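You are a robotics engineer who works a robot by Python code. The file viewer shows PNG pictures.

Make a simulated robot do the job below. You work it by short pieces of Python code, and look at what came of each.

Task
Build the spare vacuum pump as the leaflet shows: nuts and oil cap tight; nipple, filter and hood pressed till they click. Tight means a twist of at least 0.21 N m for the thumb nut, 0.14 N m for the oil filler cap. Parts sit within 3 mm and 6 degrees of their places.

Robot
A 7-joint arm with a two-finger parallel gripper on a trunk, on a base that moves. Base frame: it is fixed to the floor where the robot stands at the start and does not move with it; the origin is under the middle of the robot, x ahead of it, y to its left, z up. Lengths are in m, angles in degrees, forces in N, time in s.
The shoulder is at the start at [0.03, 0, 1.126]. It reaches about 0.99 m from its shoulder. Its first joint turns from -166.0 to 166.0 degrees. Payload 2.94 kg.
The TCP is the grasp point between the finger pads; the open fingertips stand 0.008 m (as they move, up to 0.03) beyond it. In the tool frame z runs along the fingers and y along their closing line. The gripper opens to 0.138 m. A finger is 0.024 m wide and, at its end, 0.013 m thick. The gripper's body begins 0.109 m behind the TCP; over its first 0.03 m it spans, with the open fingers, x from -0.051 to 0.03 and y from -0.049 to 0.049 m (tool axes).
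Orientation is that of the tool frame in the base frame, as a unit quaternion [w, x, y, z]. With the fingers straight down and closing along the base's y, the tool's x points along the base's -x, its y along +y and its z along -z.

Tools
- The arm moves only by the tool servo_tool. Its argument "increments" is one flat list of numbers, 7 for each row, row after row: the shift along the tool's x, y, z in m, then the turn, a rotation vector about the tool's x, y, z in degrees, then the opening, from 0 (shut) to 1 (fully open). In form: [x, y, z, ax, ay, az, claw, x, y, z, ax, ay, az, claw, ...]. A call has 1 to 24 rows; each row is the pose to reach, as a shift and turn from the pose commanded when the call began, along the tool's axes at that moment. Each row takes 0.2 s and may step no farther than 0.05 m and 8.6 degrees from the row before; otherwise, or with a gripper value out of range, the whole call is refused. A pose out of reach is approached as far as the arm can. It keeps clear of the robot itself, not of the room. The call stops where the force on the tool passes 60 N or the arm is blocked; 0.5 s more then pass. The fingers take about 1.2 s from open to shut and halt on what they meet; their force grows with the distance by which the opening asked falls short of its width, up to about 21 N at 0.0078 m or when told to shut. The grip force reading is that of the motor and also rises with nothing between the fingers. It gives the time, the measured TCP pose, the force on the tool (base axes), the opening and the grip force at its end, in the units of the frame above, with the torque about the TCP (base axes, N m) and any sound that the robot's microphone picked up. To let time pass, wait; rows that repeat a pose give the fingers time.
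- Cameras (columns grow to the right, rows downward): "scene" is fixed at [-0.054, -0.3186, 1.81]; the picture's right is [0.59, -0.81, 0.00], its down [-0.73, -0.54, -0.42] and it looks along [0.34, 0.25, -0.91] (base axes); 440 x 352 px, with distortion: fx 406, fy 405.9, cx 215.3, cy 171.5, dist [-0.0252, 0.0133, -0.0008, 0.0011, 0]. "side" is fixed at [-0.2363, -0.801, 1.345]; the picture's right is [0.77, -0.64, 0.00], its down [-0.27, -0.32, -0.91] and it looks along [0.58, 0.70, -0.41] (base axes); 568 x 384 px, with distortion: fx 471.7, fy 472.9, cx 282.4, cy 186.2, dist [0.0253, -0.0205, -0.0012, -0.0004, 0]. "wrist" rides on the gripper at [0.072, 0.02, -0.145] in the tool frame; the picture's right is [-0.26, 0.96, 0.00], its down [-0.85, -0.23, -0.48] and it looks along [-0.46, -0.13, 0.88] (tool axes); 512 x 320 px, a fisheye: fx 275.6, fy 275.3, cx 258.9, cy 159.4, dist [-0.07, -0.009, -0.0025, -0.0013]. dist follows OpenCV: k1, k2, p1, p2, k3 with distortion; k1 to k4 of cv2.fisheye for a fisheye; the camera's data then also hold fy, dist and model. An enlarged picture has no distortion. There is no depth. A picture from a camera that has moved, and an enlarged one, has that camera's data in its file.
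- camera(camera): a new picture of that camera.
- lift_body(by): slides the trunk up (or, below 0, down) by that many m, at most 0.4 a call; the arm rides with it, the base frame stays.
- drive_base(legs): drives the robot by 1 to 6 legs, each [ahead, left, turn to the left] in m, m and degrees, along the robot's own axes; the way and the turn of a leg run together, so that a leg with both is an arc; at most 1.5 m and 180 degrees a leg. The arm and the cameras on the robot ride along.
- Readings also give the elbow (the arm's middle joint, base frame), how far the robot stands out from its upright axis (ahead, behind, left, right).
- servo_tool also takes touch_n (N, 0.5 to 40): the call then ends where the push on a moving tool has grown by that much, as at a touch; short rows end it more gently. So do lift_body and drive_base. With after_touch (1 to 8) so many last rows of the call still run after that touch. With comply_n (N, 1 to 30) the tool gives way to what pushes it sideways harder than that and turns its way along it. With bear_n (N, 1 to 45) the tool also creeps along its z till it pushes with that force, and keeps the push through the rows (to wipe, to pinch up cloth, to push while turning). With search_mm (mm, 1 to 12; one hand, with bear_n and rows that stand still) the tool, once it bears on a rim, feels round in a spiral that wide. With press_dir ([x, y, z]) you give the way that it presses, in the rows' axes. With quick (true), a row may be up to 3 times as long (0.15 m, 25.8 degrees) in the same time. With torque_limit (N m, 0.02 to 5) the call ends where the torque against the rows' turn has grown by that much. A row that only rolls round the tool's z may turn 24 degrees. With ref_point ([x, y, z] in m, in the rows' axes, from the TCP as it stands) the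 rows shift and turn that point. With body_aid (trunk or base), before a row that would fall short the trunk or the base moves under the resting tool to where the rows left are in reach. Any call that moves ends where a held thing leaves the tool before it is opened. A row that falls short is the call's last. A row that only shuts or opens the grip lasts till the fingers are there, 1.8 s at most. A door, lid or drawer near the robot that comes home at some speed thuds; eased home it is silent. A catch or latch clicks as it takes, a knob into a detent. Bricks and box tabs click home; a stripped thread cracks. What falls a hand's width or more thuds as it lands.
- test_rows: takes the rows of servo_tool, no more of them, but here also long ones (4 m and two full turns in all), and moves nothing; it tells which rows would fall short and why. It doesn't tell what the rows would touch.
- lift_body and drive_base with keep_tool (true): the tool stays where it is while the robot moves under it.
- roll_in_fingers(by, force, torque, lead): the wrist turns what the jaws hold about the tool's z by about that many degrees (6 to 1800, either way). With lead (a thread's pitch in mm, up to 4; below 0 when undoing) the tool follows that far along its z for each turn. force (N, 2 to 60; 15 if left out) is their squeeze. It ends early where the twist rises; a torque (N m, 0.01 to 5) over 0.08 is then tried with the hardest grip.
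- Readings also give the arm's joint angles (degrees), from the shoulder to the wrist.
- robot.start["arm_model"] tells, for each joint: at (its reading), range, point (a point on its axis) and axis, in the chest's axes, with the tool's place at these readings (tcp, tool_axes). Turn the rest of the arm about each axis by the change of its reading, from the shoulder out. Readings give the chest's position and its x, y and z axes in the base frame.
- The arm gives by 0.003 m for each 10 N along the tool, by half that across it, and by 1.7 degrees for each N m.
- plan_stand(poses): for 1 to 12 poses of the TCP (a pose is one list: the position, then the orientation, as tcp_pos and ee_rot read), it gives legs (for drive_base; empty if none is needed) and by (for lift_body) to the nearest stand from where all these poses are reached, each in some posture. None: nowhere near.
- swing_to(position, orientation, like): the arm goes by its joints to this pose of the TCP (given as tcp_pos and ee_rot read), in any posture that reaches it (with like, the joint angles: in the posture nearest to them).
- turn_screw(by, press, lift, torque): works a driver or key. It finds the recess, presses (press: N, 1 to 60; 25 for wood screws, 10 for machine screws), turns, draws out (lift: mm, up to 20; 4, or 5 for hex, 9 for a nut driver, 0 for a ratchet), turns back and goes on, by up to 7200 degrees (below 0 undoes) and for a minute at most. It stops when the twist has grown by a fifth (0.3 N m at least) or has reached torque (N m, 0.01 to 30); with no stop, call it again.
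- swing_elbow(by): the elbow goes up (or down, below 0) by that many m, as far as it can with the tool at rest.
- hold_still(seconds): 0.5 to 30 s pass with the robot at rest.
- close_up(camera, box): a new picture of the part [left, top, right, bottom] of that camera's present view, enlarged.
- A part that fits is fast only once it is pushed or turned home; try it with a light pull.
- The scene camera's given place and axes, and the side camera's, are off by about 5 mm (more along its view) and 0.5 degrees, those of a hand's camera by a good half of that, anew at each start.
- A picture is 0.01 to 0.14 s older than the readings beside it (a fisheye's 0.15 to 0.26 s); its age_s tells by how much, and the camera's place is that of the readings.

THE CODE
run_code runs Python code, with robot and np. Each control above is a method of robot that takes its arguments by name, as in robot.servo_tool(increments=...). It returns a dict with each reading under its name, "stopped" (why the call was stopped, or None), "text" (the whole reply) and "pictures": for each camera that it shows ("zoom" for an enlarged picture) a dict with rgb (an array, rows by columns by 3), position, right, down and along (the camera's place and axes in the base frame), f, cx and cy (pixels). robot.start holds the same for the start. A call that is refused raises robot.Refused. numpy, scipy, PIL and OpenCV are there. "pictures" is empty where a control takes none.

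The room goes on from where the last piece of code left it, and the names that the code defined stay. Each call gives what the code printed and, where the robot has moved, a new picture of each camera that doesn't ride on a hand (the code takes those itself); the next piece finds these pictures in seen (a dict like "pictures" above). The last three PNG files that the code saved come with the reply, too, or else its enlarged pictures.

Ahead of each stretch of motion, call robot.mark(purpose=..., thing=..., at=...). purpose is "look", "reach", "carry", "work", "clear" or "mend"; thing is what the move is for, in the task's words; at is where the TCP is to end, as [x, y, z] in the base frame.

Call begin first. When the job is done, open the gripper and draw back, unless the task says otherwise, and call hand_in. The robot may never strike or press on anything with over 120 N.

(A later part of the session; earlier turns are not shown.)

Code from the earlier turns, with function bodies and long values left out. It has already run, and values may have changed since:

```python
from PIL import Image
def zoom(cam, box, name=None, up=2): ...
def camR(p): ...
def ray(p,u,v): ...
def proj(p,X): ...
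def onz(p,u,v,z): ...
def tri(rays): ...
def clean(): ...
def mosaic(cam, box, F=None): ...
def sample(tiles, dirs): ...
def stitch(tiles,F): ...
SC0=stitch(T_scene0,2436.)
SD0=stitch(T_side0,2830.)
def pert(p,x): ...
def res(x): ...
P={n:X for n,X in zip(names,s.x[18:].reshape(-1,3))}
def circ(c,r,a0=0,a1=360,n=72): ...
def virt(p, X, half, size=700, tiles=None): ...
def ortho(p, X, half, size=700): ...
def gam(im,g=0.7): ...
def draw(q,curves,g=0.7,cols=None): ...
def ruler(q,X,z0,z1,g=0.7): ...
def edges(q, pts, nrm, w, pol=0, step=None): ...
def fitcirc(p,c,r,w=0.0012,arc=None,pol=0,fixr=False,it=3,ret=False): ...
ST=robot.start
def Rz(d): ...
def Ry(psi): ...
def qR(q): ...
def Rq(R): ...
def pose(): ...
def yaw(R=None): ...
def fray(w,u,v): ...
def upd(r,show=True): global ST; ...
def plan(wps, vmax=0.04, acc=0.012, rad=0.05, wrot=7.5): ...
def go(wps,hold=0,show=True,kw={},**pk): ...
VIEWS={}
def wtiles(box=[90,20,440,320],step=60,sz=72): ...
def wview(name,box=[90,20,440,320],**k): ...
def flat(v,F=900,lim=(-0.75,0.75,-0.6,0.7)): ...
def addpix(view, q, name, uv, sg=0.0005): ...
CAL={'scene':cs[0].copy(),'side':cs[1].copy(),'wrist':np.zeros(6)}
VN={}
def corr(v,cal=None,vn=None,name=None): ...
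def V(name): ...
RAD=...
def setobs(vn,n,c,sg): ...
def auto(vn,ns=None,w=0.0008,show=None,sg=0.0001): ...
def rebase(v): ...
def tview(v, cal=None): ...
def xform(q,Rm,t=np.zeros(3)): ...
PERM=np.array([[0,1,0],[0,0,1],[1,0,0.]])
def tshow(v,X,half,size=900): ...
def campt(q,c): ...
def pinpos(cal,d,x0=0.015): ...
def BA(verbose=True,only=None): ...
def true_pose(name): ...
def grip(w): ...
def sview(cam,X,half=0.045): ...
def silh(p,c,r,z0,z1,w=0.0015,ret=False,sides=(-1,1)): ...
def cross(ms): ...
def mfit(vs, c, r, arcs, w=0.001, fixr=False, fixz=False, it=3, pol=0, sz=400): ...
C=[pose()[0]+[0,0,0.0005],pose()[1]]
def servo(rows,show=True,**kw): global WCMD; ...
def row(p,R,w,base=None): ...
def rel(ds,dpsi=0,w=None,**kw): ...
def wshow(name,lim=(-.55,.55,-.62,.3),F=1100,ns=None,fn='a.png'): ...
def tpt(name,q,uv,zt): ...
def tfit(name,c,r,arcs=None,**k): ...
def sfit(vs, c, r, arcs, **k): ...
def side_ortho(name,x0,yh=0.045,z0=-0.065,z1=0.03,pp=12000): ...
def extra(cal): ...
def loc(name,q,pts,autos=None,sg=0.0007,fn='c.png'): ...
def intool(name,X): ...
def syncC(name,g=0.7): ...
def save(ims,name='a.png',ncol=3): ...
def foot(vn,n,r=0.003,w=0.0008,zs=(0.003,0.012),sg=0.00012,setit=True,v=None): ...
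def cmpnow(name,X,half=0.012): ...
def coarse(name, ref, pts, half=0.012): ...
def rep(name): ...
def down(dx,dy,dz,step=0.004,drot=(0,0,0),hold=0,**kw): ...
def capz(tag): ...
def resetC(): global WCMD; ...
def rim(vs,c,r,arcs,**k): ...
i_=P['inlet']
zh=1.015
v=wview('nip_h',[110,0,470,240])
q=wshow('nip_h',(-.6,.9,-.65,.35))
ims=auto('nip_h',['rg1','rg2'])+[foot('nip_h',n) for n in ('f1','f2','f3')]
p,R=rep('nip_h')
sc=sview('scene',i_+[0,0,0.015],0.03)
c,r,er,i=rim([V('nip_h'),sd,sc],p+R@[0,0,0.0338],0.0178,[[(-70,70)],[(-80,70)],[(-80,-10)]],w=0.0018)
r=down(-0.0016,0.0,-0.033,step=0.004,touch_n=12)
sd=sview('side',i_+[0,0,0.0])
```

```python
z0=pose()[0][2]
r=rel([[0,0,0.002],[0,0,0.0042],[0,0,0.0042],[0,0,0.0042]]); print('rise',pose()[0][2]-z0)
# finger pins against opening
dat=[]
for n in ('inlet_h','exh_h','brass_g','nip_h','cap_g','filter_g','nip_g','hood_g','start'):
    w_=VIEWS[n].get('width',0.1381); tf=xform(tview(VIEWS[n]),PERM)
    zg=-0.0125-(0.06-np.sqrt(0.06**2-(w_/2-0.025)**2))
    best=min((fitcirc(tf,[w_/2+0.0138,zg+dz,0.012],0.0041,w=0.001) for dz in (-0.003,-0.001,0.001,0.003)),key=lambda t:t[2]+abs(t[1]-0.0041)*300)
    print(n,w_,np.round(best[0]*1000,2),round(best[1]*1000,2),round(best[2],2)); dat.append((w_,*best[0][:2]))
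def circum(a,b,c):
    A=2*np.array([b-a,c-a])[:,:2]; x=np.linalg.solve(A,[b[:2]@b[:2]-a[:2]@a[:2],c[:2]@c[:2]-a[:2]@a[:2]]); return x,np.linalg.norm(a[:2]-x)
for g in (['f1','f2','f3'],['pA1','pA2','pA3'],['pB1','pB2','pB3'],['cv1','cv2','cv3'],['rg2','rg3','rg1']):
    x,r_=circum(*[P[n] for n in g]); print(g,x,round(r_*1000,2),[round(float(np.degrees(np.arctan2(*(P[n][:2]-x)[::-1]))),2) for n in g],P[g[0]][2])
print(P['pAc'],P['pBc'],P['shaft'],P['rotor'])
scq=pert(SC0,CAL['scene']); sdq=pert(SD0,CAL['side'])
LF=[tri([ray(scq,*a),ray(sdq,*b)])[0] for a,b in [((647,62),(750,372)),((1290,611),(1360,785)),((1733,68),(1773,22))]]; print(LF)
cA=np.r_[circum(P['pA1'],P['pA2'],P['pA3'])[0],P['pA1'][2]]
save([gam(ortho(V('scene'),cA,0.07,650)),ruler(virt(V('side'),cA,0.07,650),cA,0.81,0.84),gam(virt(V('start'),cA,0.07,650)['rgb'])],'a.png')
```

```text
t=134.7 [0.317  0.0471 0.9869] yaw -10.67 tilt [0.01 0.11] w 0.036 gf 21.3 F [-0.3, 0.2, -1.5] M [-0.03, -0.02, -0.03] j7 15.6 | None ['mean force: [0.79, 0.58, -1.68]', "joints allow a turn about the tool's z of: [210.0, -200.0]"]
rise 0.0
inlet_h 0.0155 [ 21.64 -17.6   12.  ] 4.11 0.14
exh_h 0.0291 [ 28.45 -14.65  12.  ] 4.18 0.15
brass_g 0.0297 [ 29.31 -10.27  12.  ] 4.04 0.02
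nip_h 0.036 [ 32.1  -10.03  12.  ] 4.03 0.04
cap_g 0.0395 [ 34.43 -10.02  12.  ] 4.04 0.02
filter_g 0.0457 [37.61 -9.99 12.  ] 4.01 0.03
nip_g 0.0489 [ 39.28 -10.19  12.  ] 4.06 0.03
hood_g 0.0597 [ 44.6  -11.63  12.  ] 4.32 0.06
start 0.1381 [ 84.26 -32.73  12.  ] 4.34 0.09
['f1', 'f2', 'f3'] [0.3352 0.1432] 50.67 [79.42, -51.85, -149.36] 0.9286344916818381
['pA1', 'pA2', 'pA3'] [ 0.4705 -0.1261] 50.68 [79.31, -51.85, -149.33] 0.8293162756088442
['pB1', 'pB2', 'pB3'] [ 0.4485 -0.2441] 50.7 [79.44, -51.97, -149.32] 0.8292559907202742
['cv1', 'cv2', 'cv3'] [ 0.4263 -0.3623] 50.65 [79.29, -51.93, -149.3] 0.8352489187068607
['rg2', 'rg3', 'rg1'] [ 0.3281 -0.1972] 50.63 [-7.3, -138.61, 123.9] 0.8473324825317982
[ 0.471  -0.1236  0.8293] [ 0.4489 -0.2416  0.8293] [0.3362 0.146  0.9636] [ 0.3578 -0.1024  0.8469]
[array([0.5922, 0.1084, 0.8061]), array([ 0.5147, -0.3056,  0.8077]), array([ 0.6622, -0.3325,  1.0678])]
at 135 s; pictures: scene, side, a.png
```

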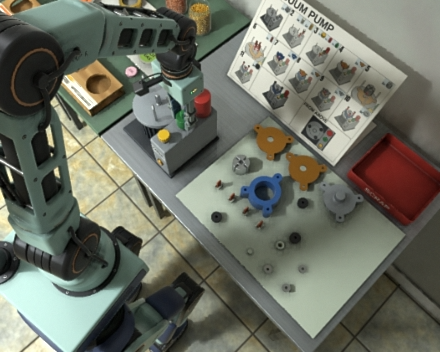

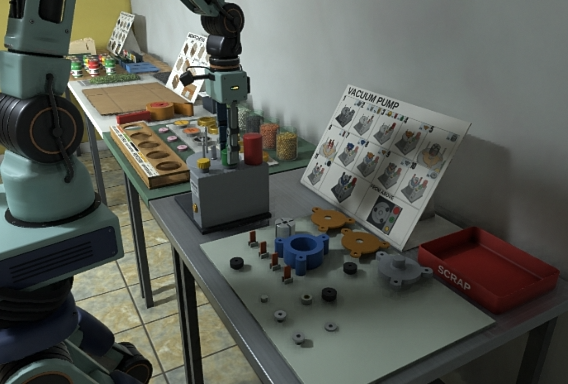

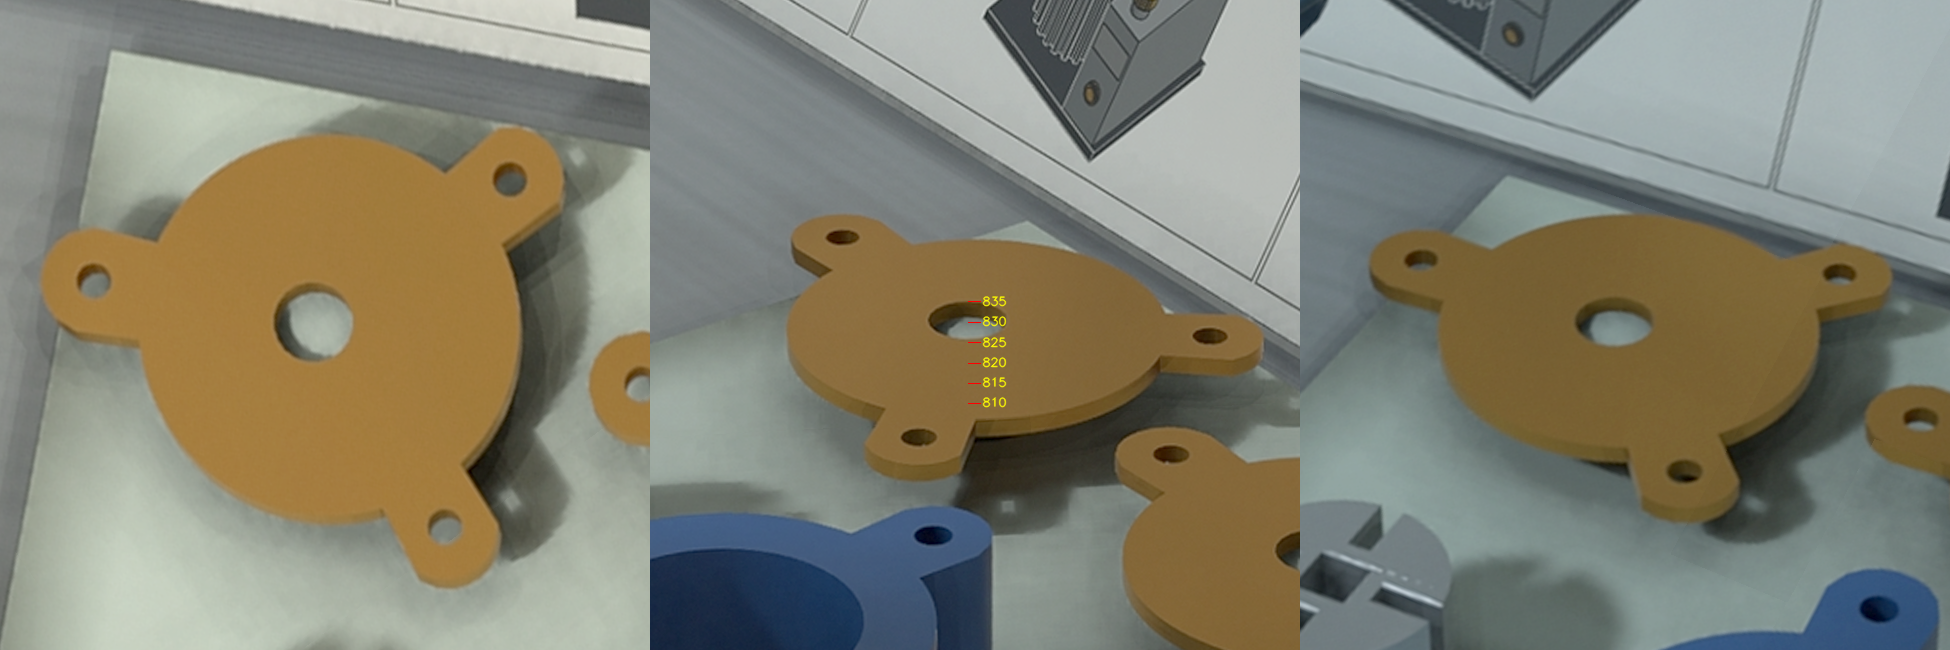

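```python
def tip(w): return 0.024-(0.0655-np.sqrt(0.0655**2-(w/2-0.02)**2))
robot.mark(purpose='clear',thing='inlet nipple',at=[0.317,0.047,1.05])
grip(0.049)
b=cA; zc=b[2]-0.007+tip(0.08); PS=79.4
robot.mark(purpose='reach',thing='lower wear plate',at=[b[0],b[1],zc])
p=C[0]
go([([p[0],p[1],1.065],-10.5,0.049),([0.40,-0.06,1.05],None,None),([b[0],b[1],0.95],PS,0.093),([b[0],b[1],zc],PS,0.093)],rad=0.035,hold=2)
v=wview('pA_g',[100,0,420,260]); rebase(v); q=wshow('pA_g',(-.7,.7,-.65,.45))
sd=sview('side',b,0.07); Image.fromarray(gam(virt(sd,b,0.07,900)['rgb'])).save('b.png')
```

```text
t=135.5 [0.3172 0.0469 0.9876] yaw -10.67 tilt [0.01 0.11] w 0.0495 gf 0.1 F [-2.0, -0.5, -0.5] M [-0.01, -0.01, 0.01] j7 15.6 | None ['mean force: [0.15, -0.06, -0.85]', "joints allow a turn about the tool's z of: [210.0, -200.0]"]
t=140.0 [ 0.4719 -0.1268  0.8465] yaw 79.45 tilt [ 0.07 -0.09] w 0.0932 gf 0.0 F [0.1, 0.8, 0.7] M [0.03, -0.01, -0.02] j7 -91.8 | None ['mean force: [0.18, -0.17, 0.13]', "joints allow a turn about the tool's z of: [300.0, -120.0]"]
   meas-cmd [ 1.36 -0.74  3.31] [-0.09 -0.07  0.05]
given-vs-tcp [-0.41  0.43 -0.66] [-0.02   0.044  0.14 ]
at 140 s; pictures: scene, side, a.png, b.png
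```

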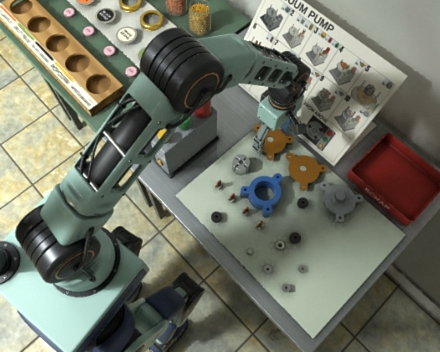

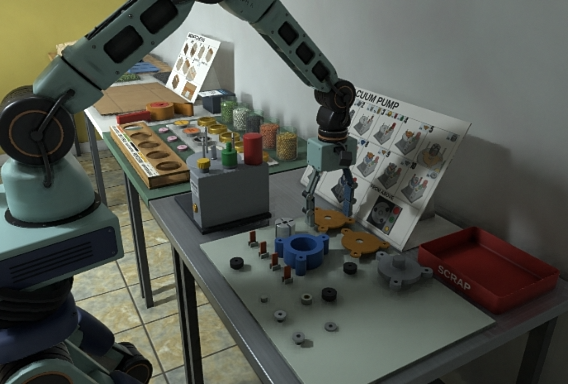

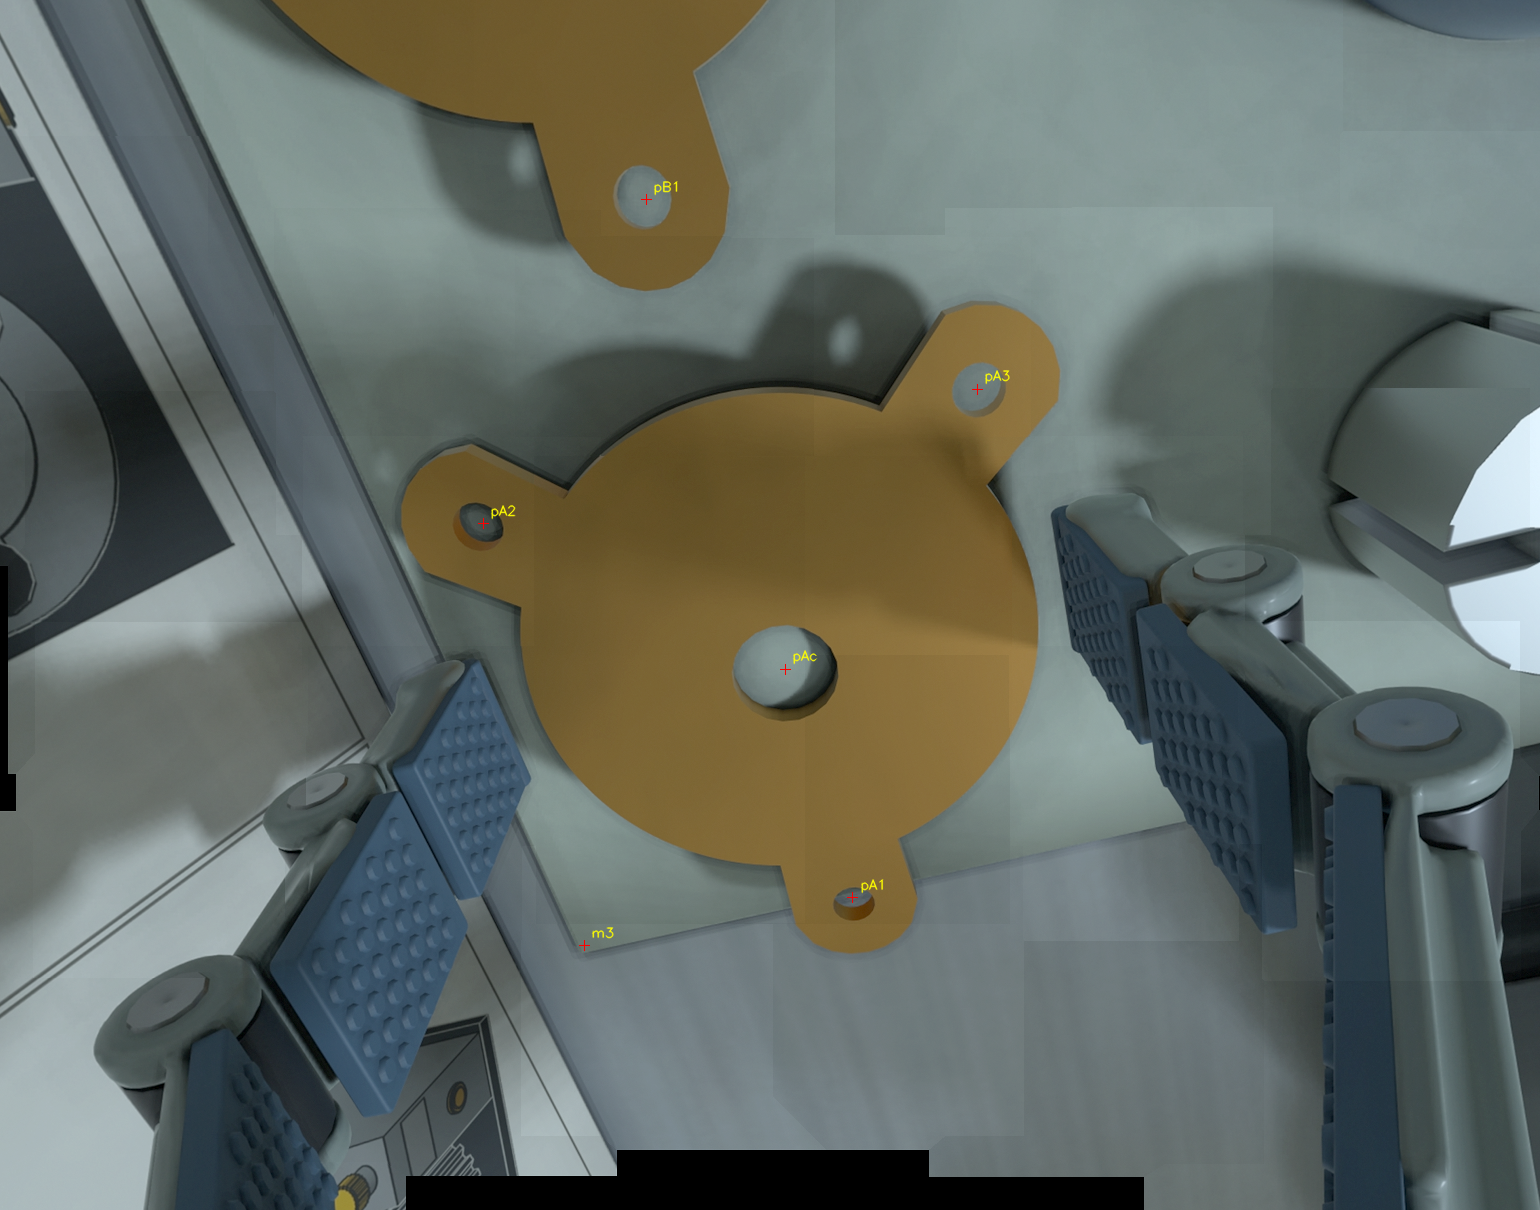

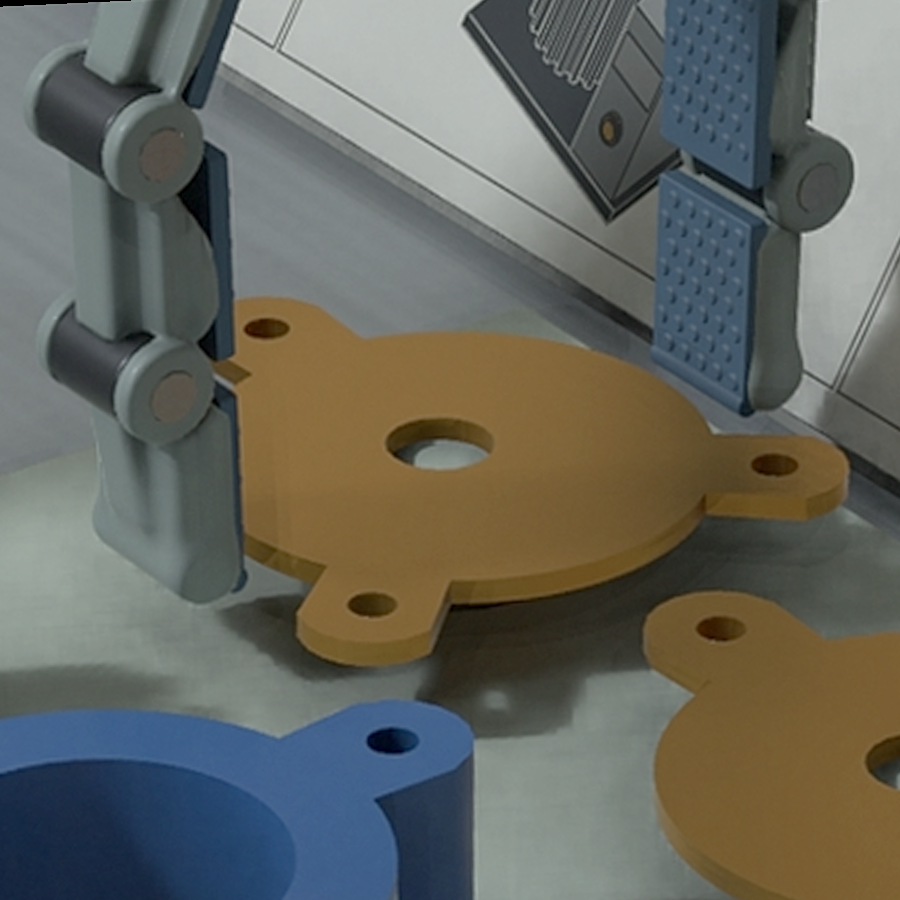

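```python
p,R=loc('pA_g',q,{'pA1':(854,903),'pA2':(478,526),'pA3':(979,389),'pAc':(786,673),'pB1':(642,197)})
cA=np.r_[circum(P['pA1'],P['pA2'],P['pA3'])[0],P['pA1'][2]]; print(1000*intool('pA_g',cA))
sd=dict(V('side'),tiles=sd['tiles']); qv=virt(sd,cA,0.06,1200); w_=ST['gripper_width']
cur=[np.array([p+R@[x,s*w_/2,z] for z in np.linspace(tip(w_)-0.03,tip(w_),31) for x in (-.0115,.0115)]+[p+R@[x,s*w_/2,tip(w_)] for x in np.linspace(-0.0115,0.0115,25)]) for s in (-1,1)]
cur+=[circ(cA,0.0405),circ(cA-[0,0,0.004],0.0405)]
Image.fromarray(draw(qv,cur)).save('b.png'); print(tip(w_))
```

```text
scene [-4.32  1.69 -2.05] [-0.482  0.163 -0.013] sd [1.03 1.17 1.87] [0.062 0.057 0.048]
side [ 0.64 -4.14  6.96] [-0.03  -0.081  0.053] sd [0.89 0.85 1.86] [0.033 0.044 0.048]
wrist [-0.46 -1.44  0.1 ] [0.002 0.091 0.04 ] sd [0.18 0.91 1.55] [0.053 0.05  0.047]
  pA_g 5 med 0.04 [] (array([-0.03,  0.13, -1.94]), array([-0.008,  0.003, -0.085]))
true [ 0.4719 -0.1267  0.8446] yaw 79.37 tilt [ 0.0705 -0.0962] true-C [ 0.86 -0.36  0.21] [-0.07 -0.05 -0.05]
[-0.2524  1.4291 14.7364]
0.01835557618133836
at 140 s; pictures: c.png, b.png
```

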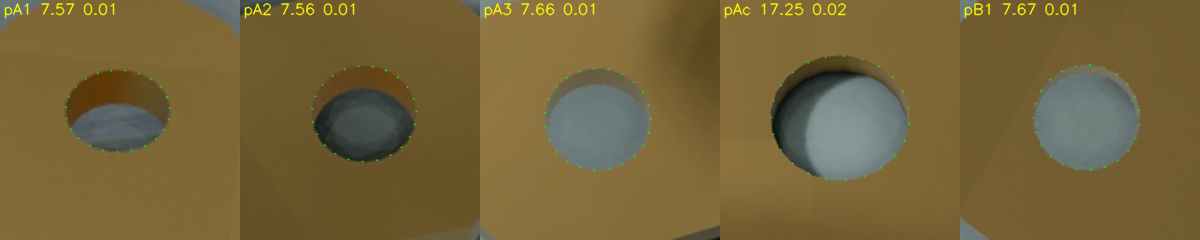

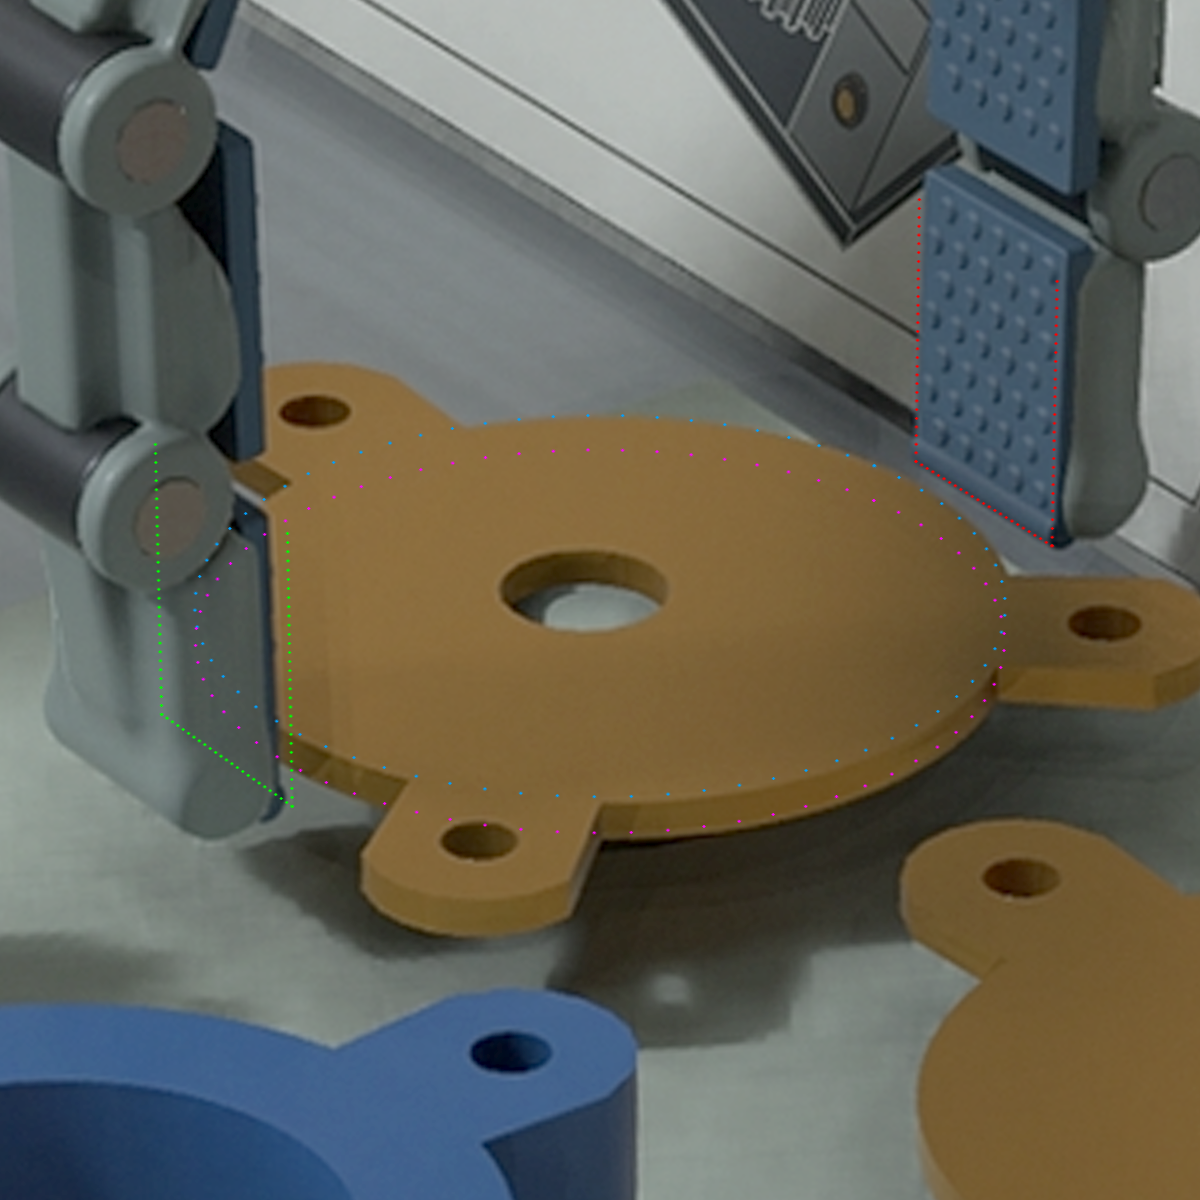

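```python
syncC('pA_g',0.7)
d=R@np.array([0,0.0011,0.0006])
rel([d*0.6,d],w=[0.089,0.086]); grip(0)
cF=np.r_[circum(P['f1'],P['f2'],P['f3'])[0],P['f1'][2]]; print(cF)
zh=0.9981+0.0195+0.007; p=C[0]
robot.mark(purpose='carry',thing='lower wear plate',at=[cF[0],cF[1],zh])
go([([p[0],p[1],0.90],PS,0),([p[0]-0.035,p[1]+0.01,1.06],None,0),([cF[0]+0.02,cF[1]-0.05,1.062],None,0),([cF[0],cF[1],1.05],PS,0),([cF[0],cF[1],zh],PS,0)],rad=0.04,hold=2)
v=wview('pA_h',[100,0,420,260]); rebase(v); q=wshow('pA_h',(-.7,.7,-.65,.45))
sd=sview('side',cF+[0,0,0.07],0.07); Image.fromarray(gam(virt(sd,cF+[0,0,0.07],0.07,900)['rgb'])).save('b.png')
```

```text
t=140.9 [ 0.4697 -0.1271  0.8449] yaw 79.45 tilt [ 0.07 -0.09] w 0.0866 gf 0.0 F [0.0, -0.4, 0.4] M [0.0, 0.01, 0.04] j7 -91.8 | None ["joints allow a turn about the tool's z of: [300.0, -120.0]"]
t=141.9 [ 0.47   -0.127   0.8451] yaw 79.45 tilt [ 0.15 -0.18] w 0.0788 gf 20.9 F [0.0, -0.1, 0.7] M [-0.04, 0.02, 0.02] j7 -91.8 | None ['mean force: [0.49, 0.06, 0.02]', "joints allow a turn about the tool's z of: [300.0, -120.0]"]
[0.3353 0.143  0.929 ]
t=145.6 [0.334  0.1432 1.0224] yaw 79.13 tilt [-0.32  0.03] w 0.0788 gf 20.2 F [-0.1, -0.9, -2.8] M [-0.01, 0.01, -0.01] j7 -56.7 | None ['mean force: [0.64, 0.41, -1.9]', "joints allow a turn about the tool's z of: [240.0, -120.0]"]
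given-vs-tcp [-0.83  0.94  0.65] [-0.039  0.018  0.443]
at 146 s; pictures: scene, side, a.png, b.png
```

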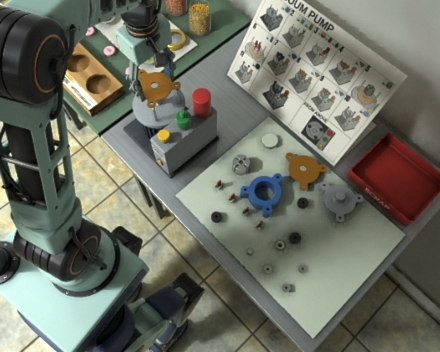

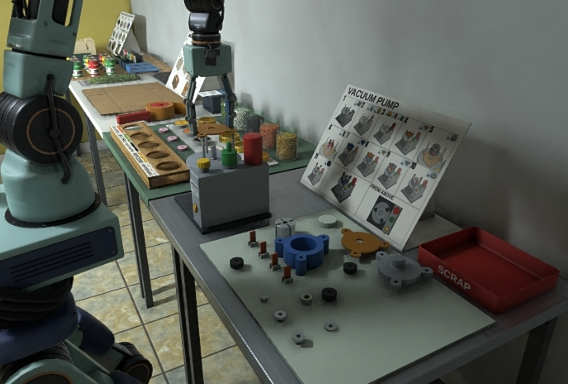

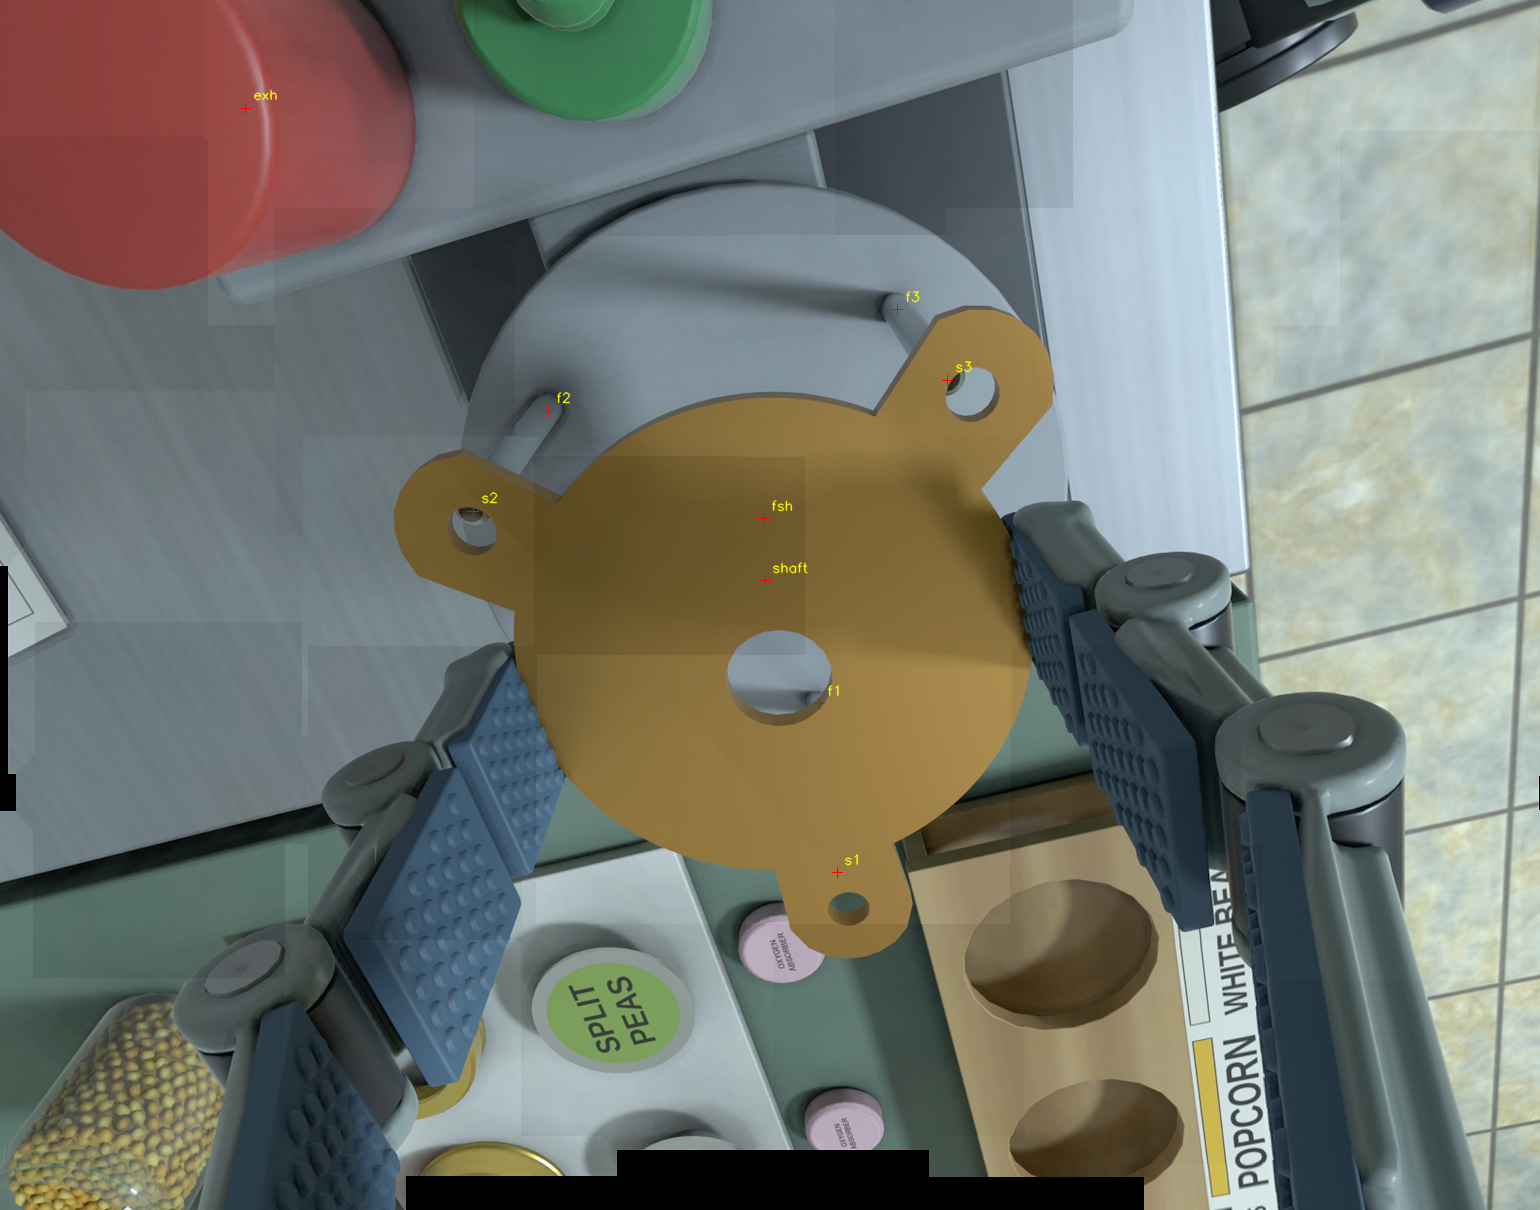

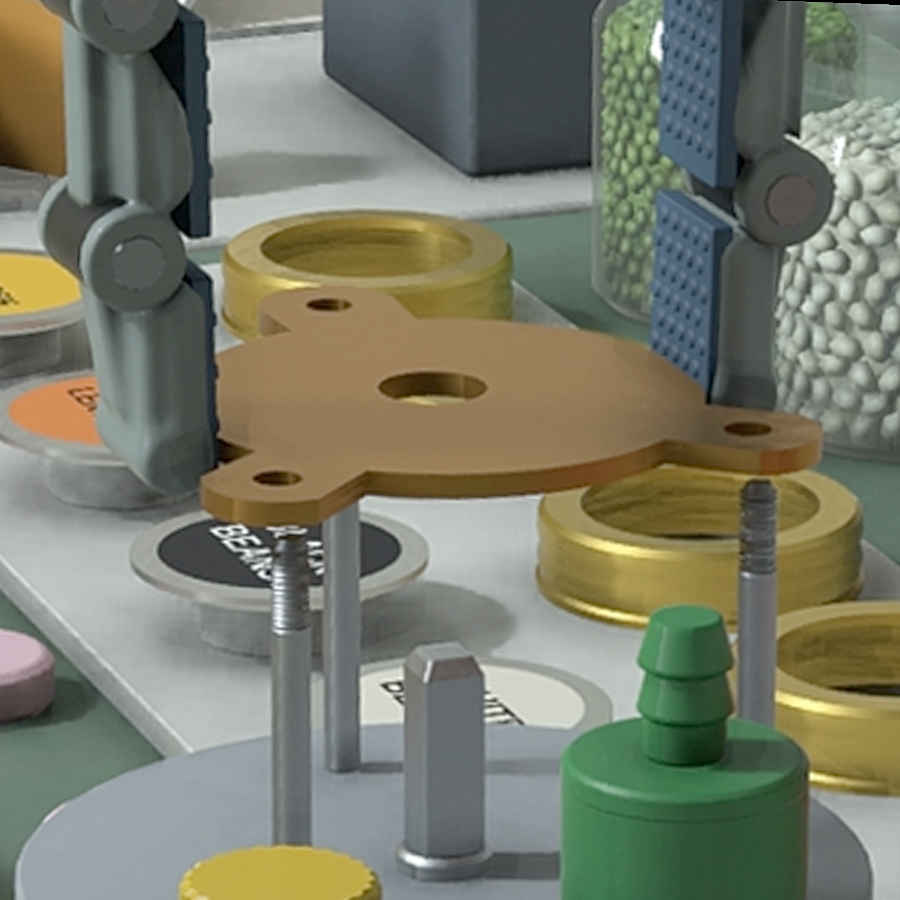

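```python
def fixview(name,cam,X,half):
    o=sview(cam,X,half); v=dict(VIEWS[cam]); v['tiles']=o['tiles']; VIEWS[name]=v; return V(name)
def qv_(name,q): return dict(V(name),**{k:q[k] for k in ('f','cx','cy')})
def held3(name,q,uvs,zt,feet=('f2','f3'),cams=('scene','side'),r=0.0037,extra_pts={}):
    for n,uv in extra_pts.items(): addpix(name,q,n,uv,0.0007)
    p,R=true_pose(name); ns=[]
    for k,uv in enumerate(uvs):
        n='%s_%d'%(name,k+1); ns.append(n); RAD[n]=r
        P[n]=p+R@tpt(name,q,uv,zt)
    ims=auto(name,ns,w=0.0008)
    for cam in cams:
        fixview(name+cam,cam,np.mean([P[n] for n in ns],0),0.062)
        for n in ns:
            vv=V(name+cam)
            cand=[fitcirc(vv,P[n]+d,r,w=0.001)[:3] for d in ([0,0,0],[.001,.001,0],[-.001,-.001,0],[.001,-.001,0],[-.001,.001,0],[.002,.002,0],[-.002,-.002,0])]
            c,rr,e=min(cand,key=lambda t:t[2]+abs(t[1]-r)*300)
            if abs(rr-r)<0.0003 and e<0.1: setobs(name+cam,n,c,0.0003)
    BA(False)
    for cam in cams: ims+=auto(name+cam,ns,w=0.0006)
    for n in feet: ims.append(foot(name,n))
    BA(only=[name]+[name+c for c in cams]); save(ims,'c.png',6)
    return align(name,np.array([P[n] for n in ns]))
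def align(name,H):
    S=np.array([P[n] for n in ('f1','f2','f3')]); p,R=rep(name)
    print('holes',H,'hole->stud mm',np.round(1000*(S-H)[:,:2],2).tolist())
    a=H[:,:2]-H[:,:2].mean(0); b=S[:,:2]-S[:,:2].mean(0)
    th=np.arctan2((a[:,0]*b[:,1]-a[:,1]*b[:,0]).sum(),(a*b).sum()); R2=Rz(np.degrees(th))[:2,:2]
    d=S[:,:2].mean(0)-(p[:2]+R2@(H[:,:2].mean(0)-p[:2]))
    nrm=np.cross(H[2]-H[0],H[1]-H[0]); nrm/=np.linalg.norm(nrm)*np.sign(nrm[2])
    print('shift mm',np.round(d*1000,2),'dpsi %.2f'%np.degrees(th),'part up-vector tilt',np.round(np.degrees(nrm[:2]),2))
    return d,np.degrees(th)
dA=held3('pA_h',q,[(849,908),(472,531),(972,394)],0.0149,extra_pts={'f2':(545,411),'f3':(898,310)})
```

```text
scene [-3.91  2.3  -1.42] [-0.517  0.193 -0.02 ] sd [0.93 1.06 1.86] [0.056 0.052 0.046]
side [ 0.46 -4.23  7.02] [-0.037 -0.098  0.058] sd [0.84 0.84 1.85] [0.032 0.042 0.046]
wrist [-0.47 -1.63  0.09] [-0.048  0.102  0.044] sd [0.17 0.89 1.54] [0.048 0.047 0.045]
  pA_h 5 med 0.10 [] (array([-0.08, -0.03, -0.23]), array([ 0.172, -0.008,  0.113]))
  pA_hscene 3 med 0.10 [] 
  pA_hside 2 med 0.09 [] 
true [0.3339 0.1432 1.0222] yaw 79.24 tilt [-0.32  0.2 ] true-C [-1.34  0.22 -2.43] [ 0.2   0.32 -0.16]
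holes [[0.343  0.1936 1.0082]
 [0.3645 0.1036 1.0083]
 [0.2899 0.1178 1.0088]] hole->stud mm [[1.58, -0.92], [1.93, -0.53], [1.82, -0.6]]
shift mm [ 1.77 -0.68] dpsi 0.12 part up-vector tilt [0.42 0.17]
at 146 s; pictures: c.png
```

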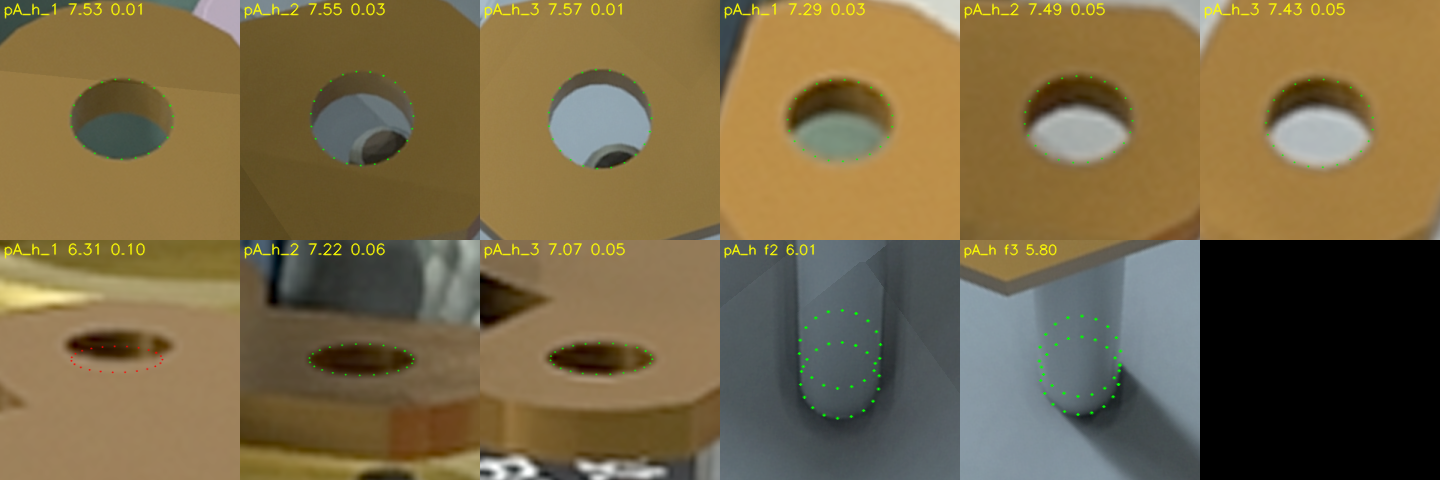

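```python
rel([[0.0012,-0.0003,-0.002],[0.0017,-0.0005,-0.004],[0.0017,-0.0005,-0.004],[0.0017,-0.0005,-0.004]])
v=wview('pA_h2',[160,60,340,240]); rebase(v); q=flat(v,1100,(-.7,.7,-.65,.45))
VN['pA_h2']=VN['pA_h'].copy(); print(coarse('pA_h2','pA_h',['f2','f3'],0.006)); BA(False)
dA=held3('pA_h2',q,[(849,908),(472,531),(972,394)],0.0142)
sd=V('pA_h2side'); Image.fromarray(gam(virt(sd,cF+[0,0,0.07],0.06,900)['rgb'])).save('b.png')
```

```text
t=146.6 [0.3362 0.1416 1.0205] yaw 79.13 tilt [-0.32  0.03] w 0.0788 gf 20.2 F [-1.3, -0.5, -2.9] M [0.02, 0.0, 0.01] j7 -56.7 | None ['mean force: [-0.12, 0.23, -1.87]', "joints allow a turn about the tool's z of: [240.0, -120.0]"]
given-vs-tcp [-0.63  0.94 -0.35] [-0.117  0.123  0.274]
2
scene [-3.74  2.   -1.36] [-0.499  0.2   -0.03 ] sd [0.87 1.   1.85] [0.053 0.049 0.045]
side [ 0.46 -4.2   6.97] [-0.028 -0.093  0.044] sd [0.82 0.83 1.84] [0.031 0.041 0.045]
wrist [-0.44 -1.52  0.17] [-0.036  0.097  0.046] sd [0.17 0.88 1.54] [0.046 0.046 0.044]
  pA_h2 5 med 0.05 [] (array([-0.64,  0.29, -0.81]), array([-0.035, -0.031,  0.092]))
  pA_h2scene 3 med 0.05 [] 
  pA_h2side 3 med 0.02 [] 
true [0.3356 0.1419 1.0197] yaw 79.22 tilt [-0.29 -0.  ] true-C [-1.39 -0.56 -0.91] [-0.    0.29 -0.18]
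holes [[0.3446 0.1923 1.0057]
 [0.3664 0.1026 1.0054]
 [0.2916 0.1167 1.006 ]] hole->stud mm [[0.14, 0.28], [0.26, 0.43], [0.28, 0.43]]
shift mm [0.23 0.38] dpsi 0.04 part up-vector tilt [ 0.42 -0.1 ]
at 147 s; pictures: scene, side, c.png, b.png
```

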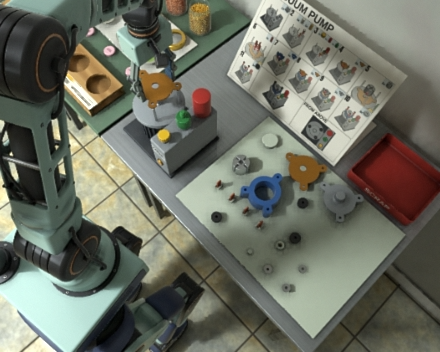

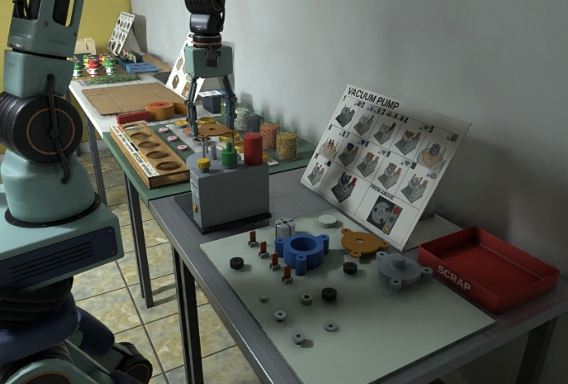

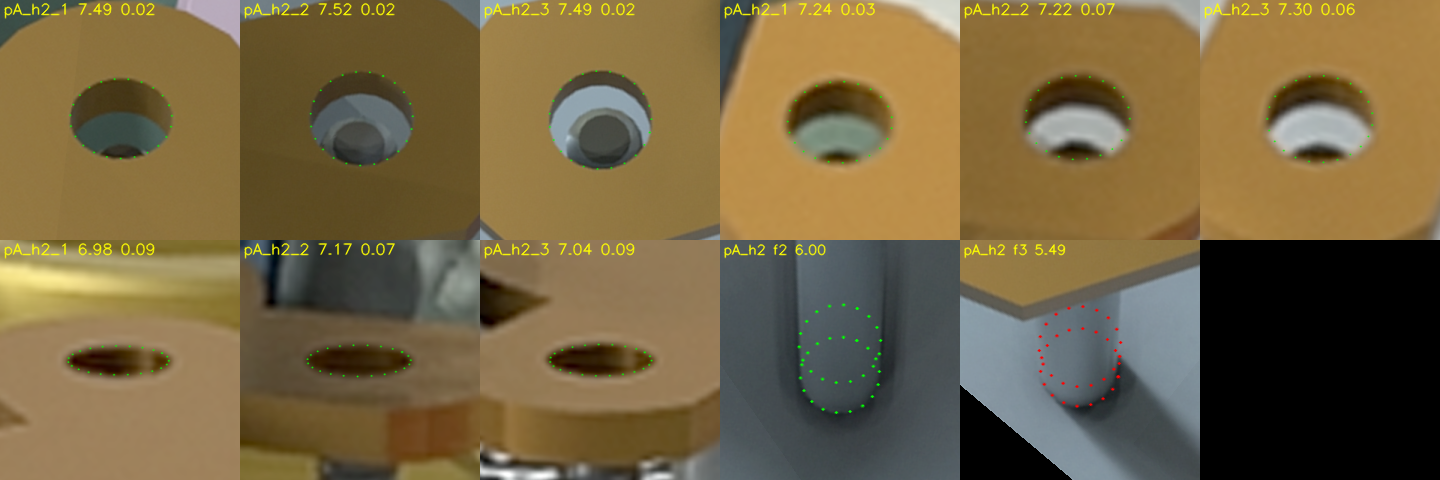

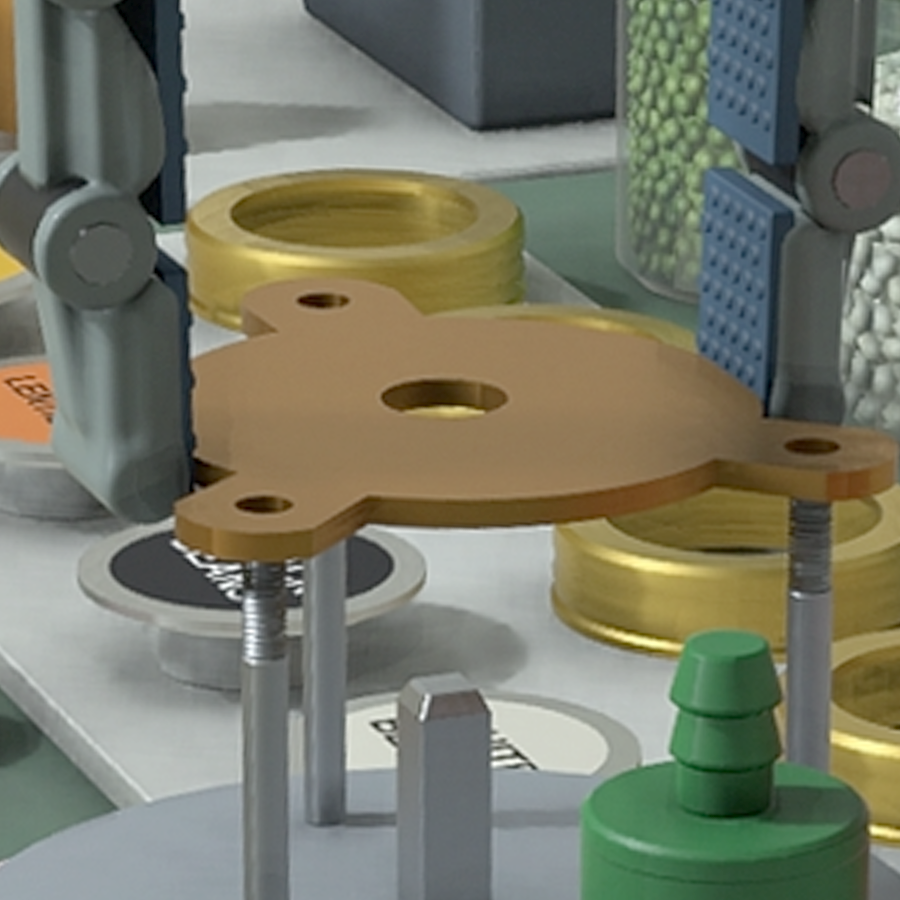

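```python
syncC('pA_h2',0.3)
r=down(0.0002,0.0003,-0.069,step=0.005,touch_n=4)
sd=sview('side',cF+[0,0,0.02],0.07); Image.fromarray(gam(virt(sd,cF+[0,0,0.02],0.07,900)['rgb'])).save('b.png')
```

```text
t=148.1 [0.3352 0.1433 1.0059] yaw 79.45 tilt [-0.32  0.03] w 0.0788 gf 20.8 F [-0.3, 0.7, -1.3] M [0.02, 0.0, 0.0] j7 -56.3 | stopped in row 5: the force on the tool changed by as much as was asked; the commanded pose now lies on the row's line, as far along as the tool got ["joints allow a turn about the tool's z of: [290.0, -170.0]", "stopped in row 5: the force on the tool changed by as much as was asked; the commanded pose now lies on the row's line, as far along as the tool got"]
at 148 s; pictures: scene, side, b.png
```

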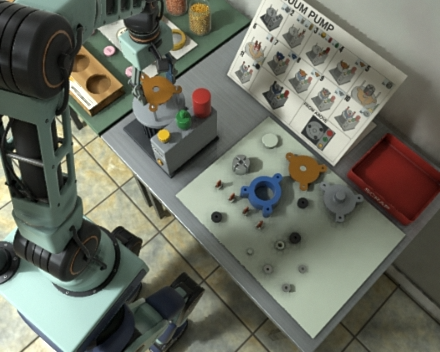

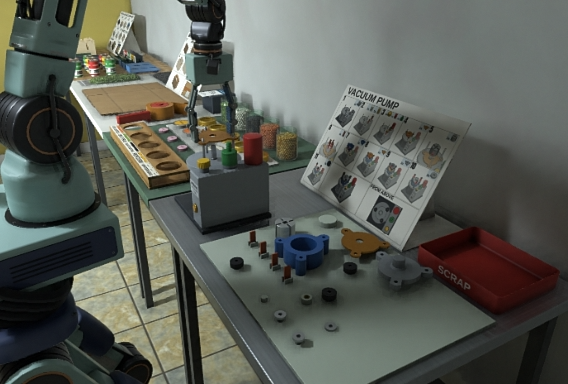

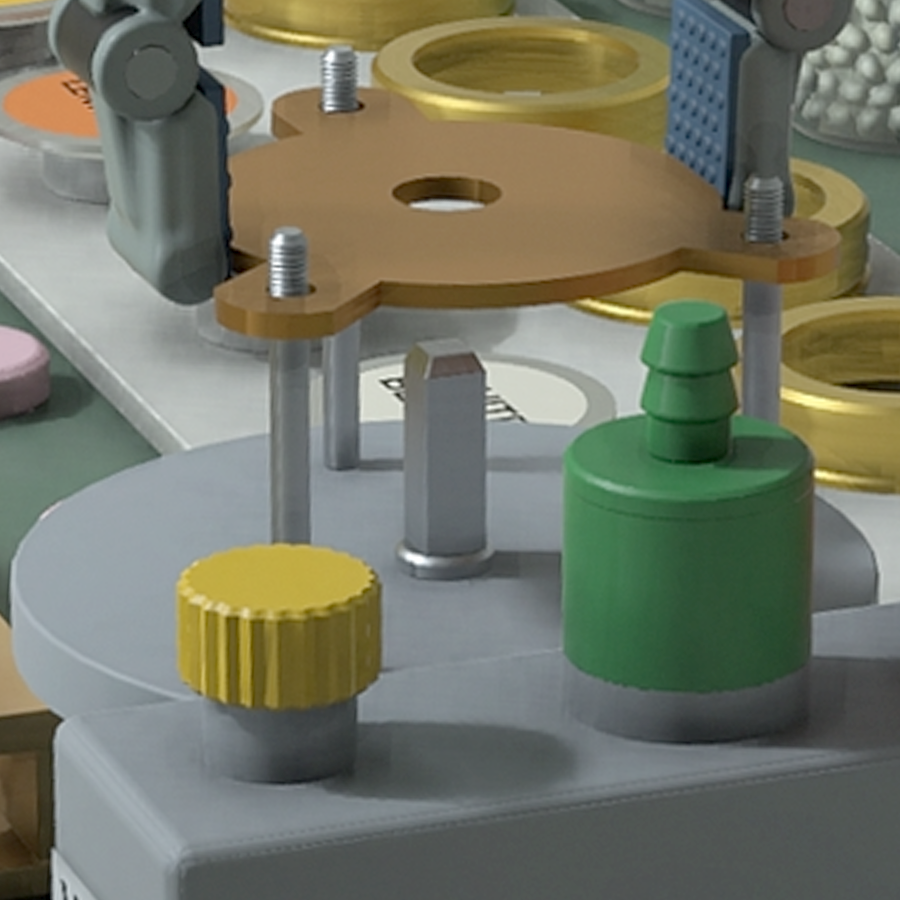

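```python
v=wview('pA_t',[160,60,340,240]); rebase(v); q=flat(v,1100,(-.7,.7,-.65,.45))
p,R=true_pose('pA_t'); ims=[]
H=[p+R@tpt('pA_t',q,uv,0.0142) for uv in [(849,908),(472,531),(972,394)]]
sc=sview('scene',np.mean(H,0),0.06); sd=dict(V('side'),tiles=sd['tiles'])
for vv in (V('pA_t'),sc,sd):
    for h in H: ims.append(gam(virt(vv,h+[0,0,0.001],0.009,400)['rgb']))
save(ims,'a.png',3); print(H)
```

```text
given-vs-tcp [ 1.59 -1.07 -1.75] [-0.048  0.099  0.063]
[array([0.344 , 0.1939, 0.9917]), array([0.366 , 0.1042, 0.9915]), array([0.2913, 0.118 , 0.9919])]
at 148 s; pictures: a.png
```

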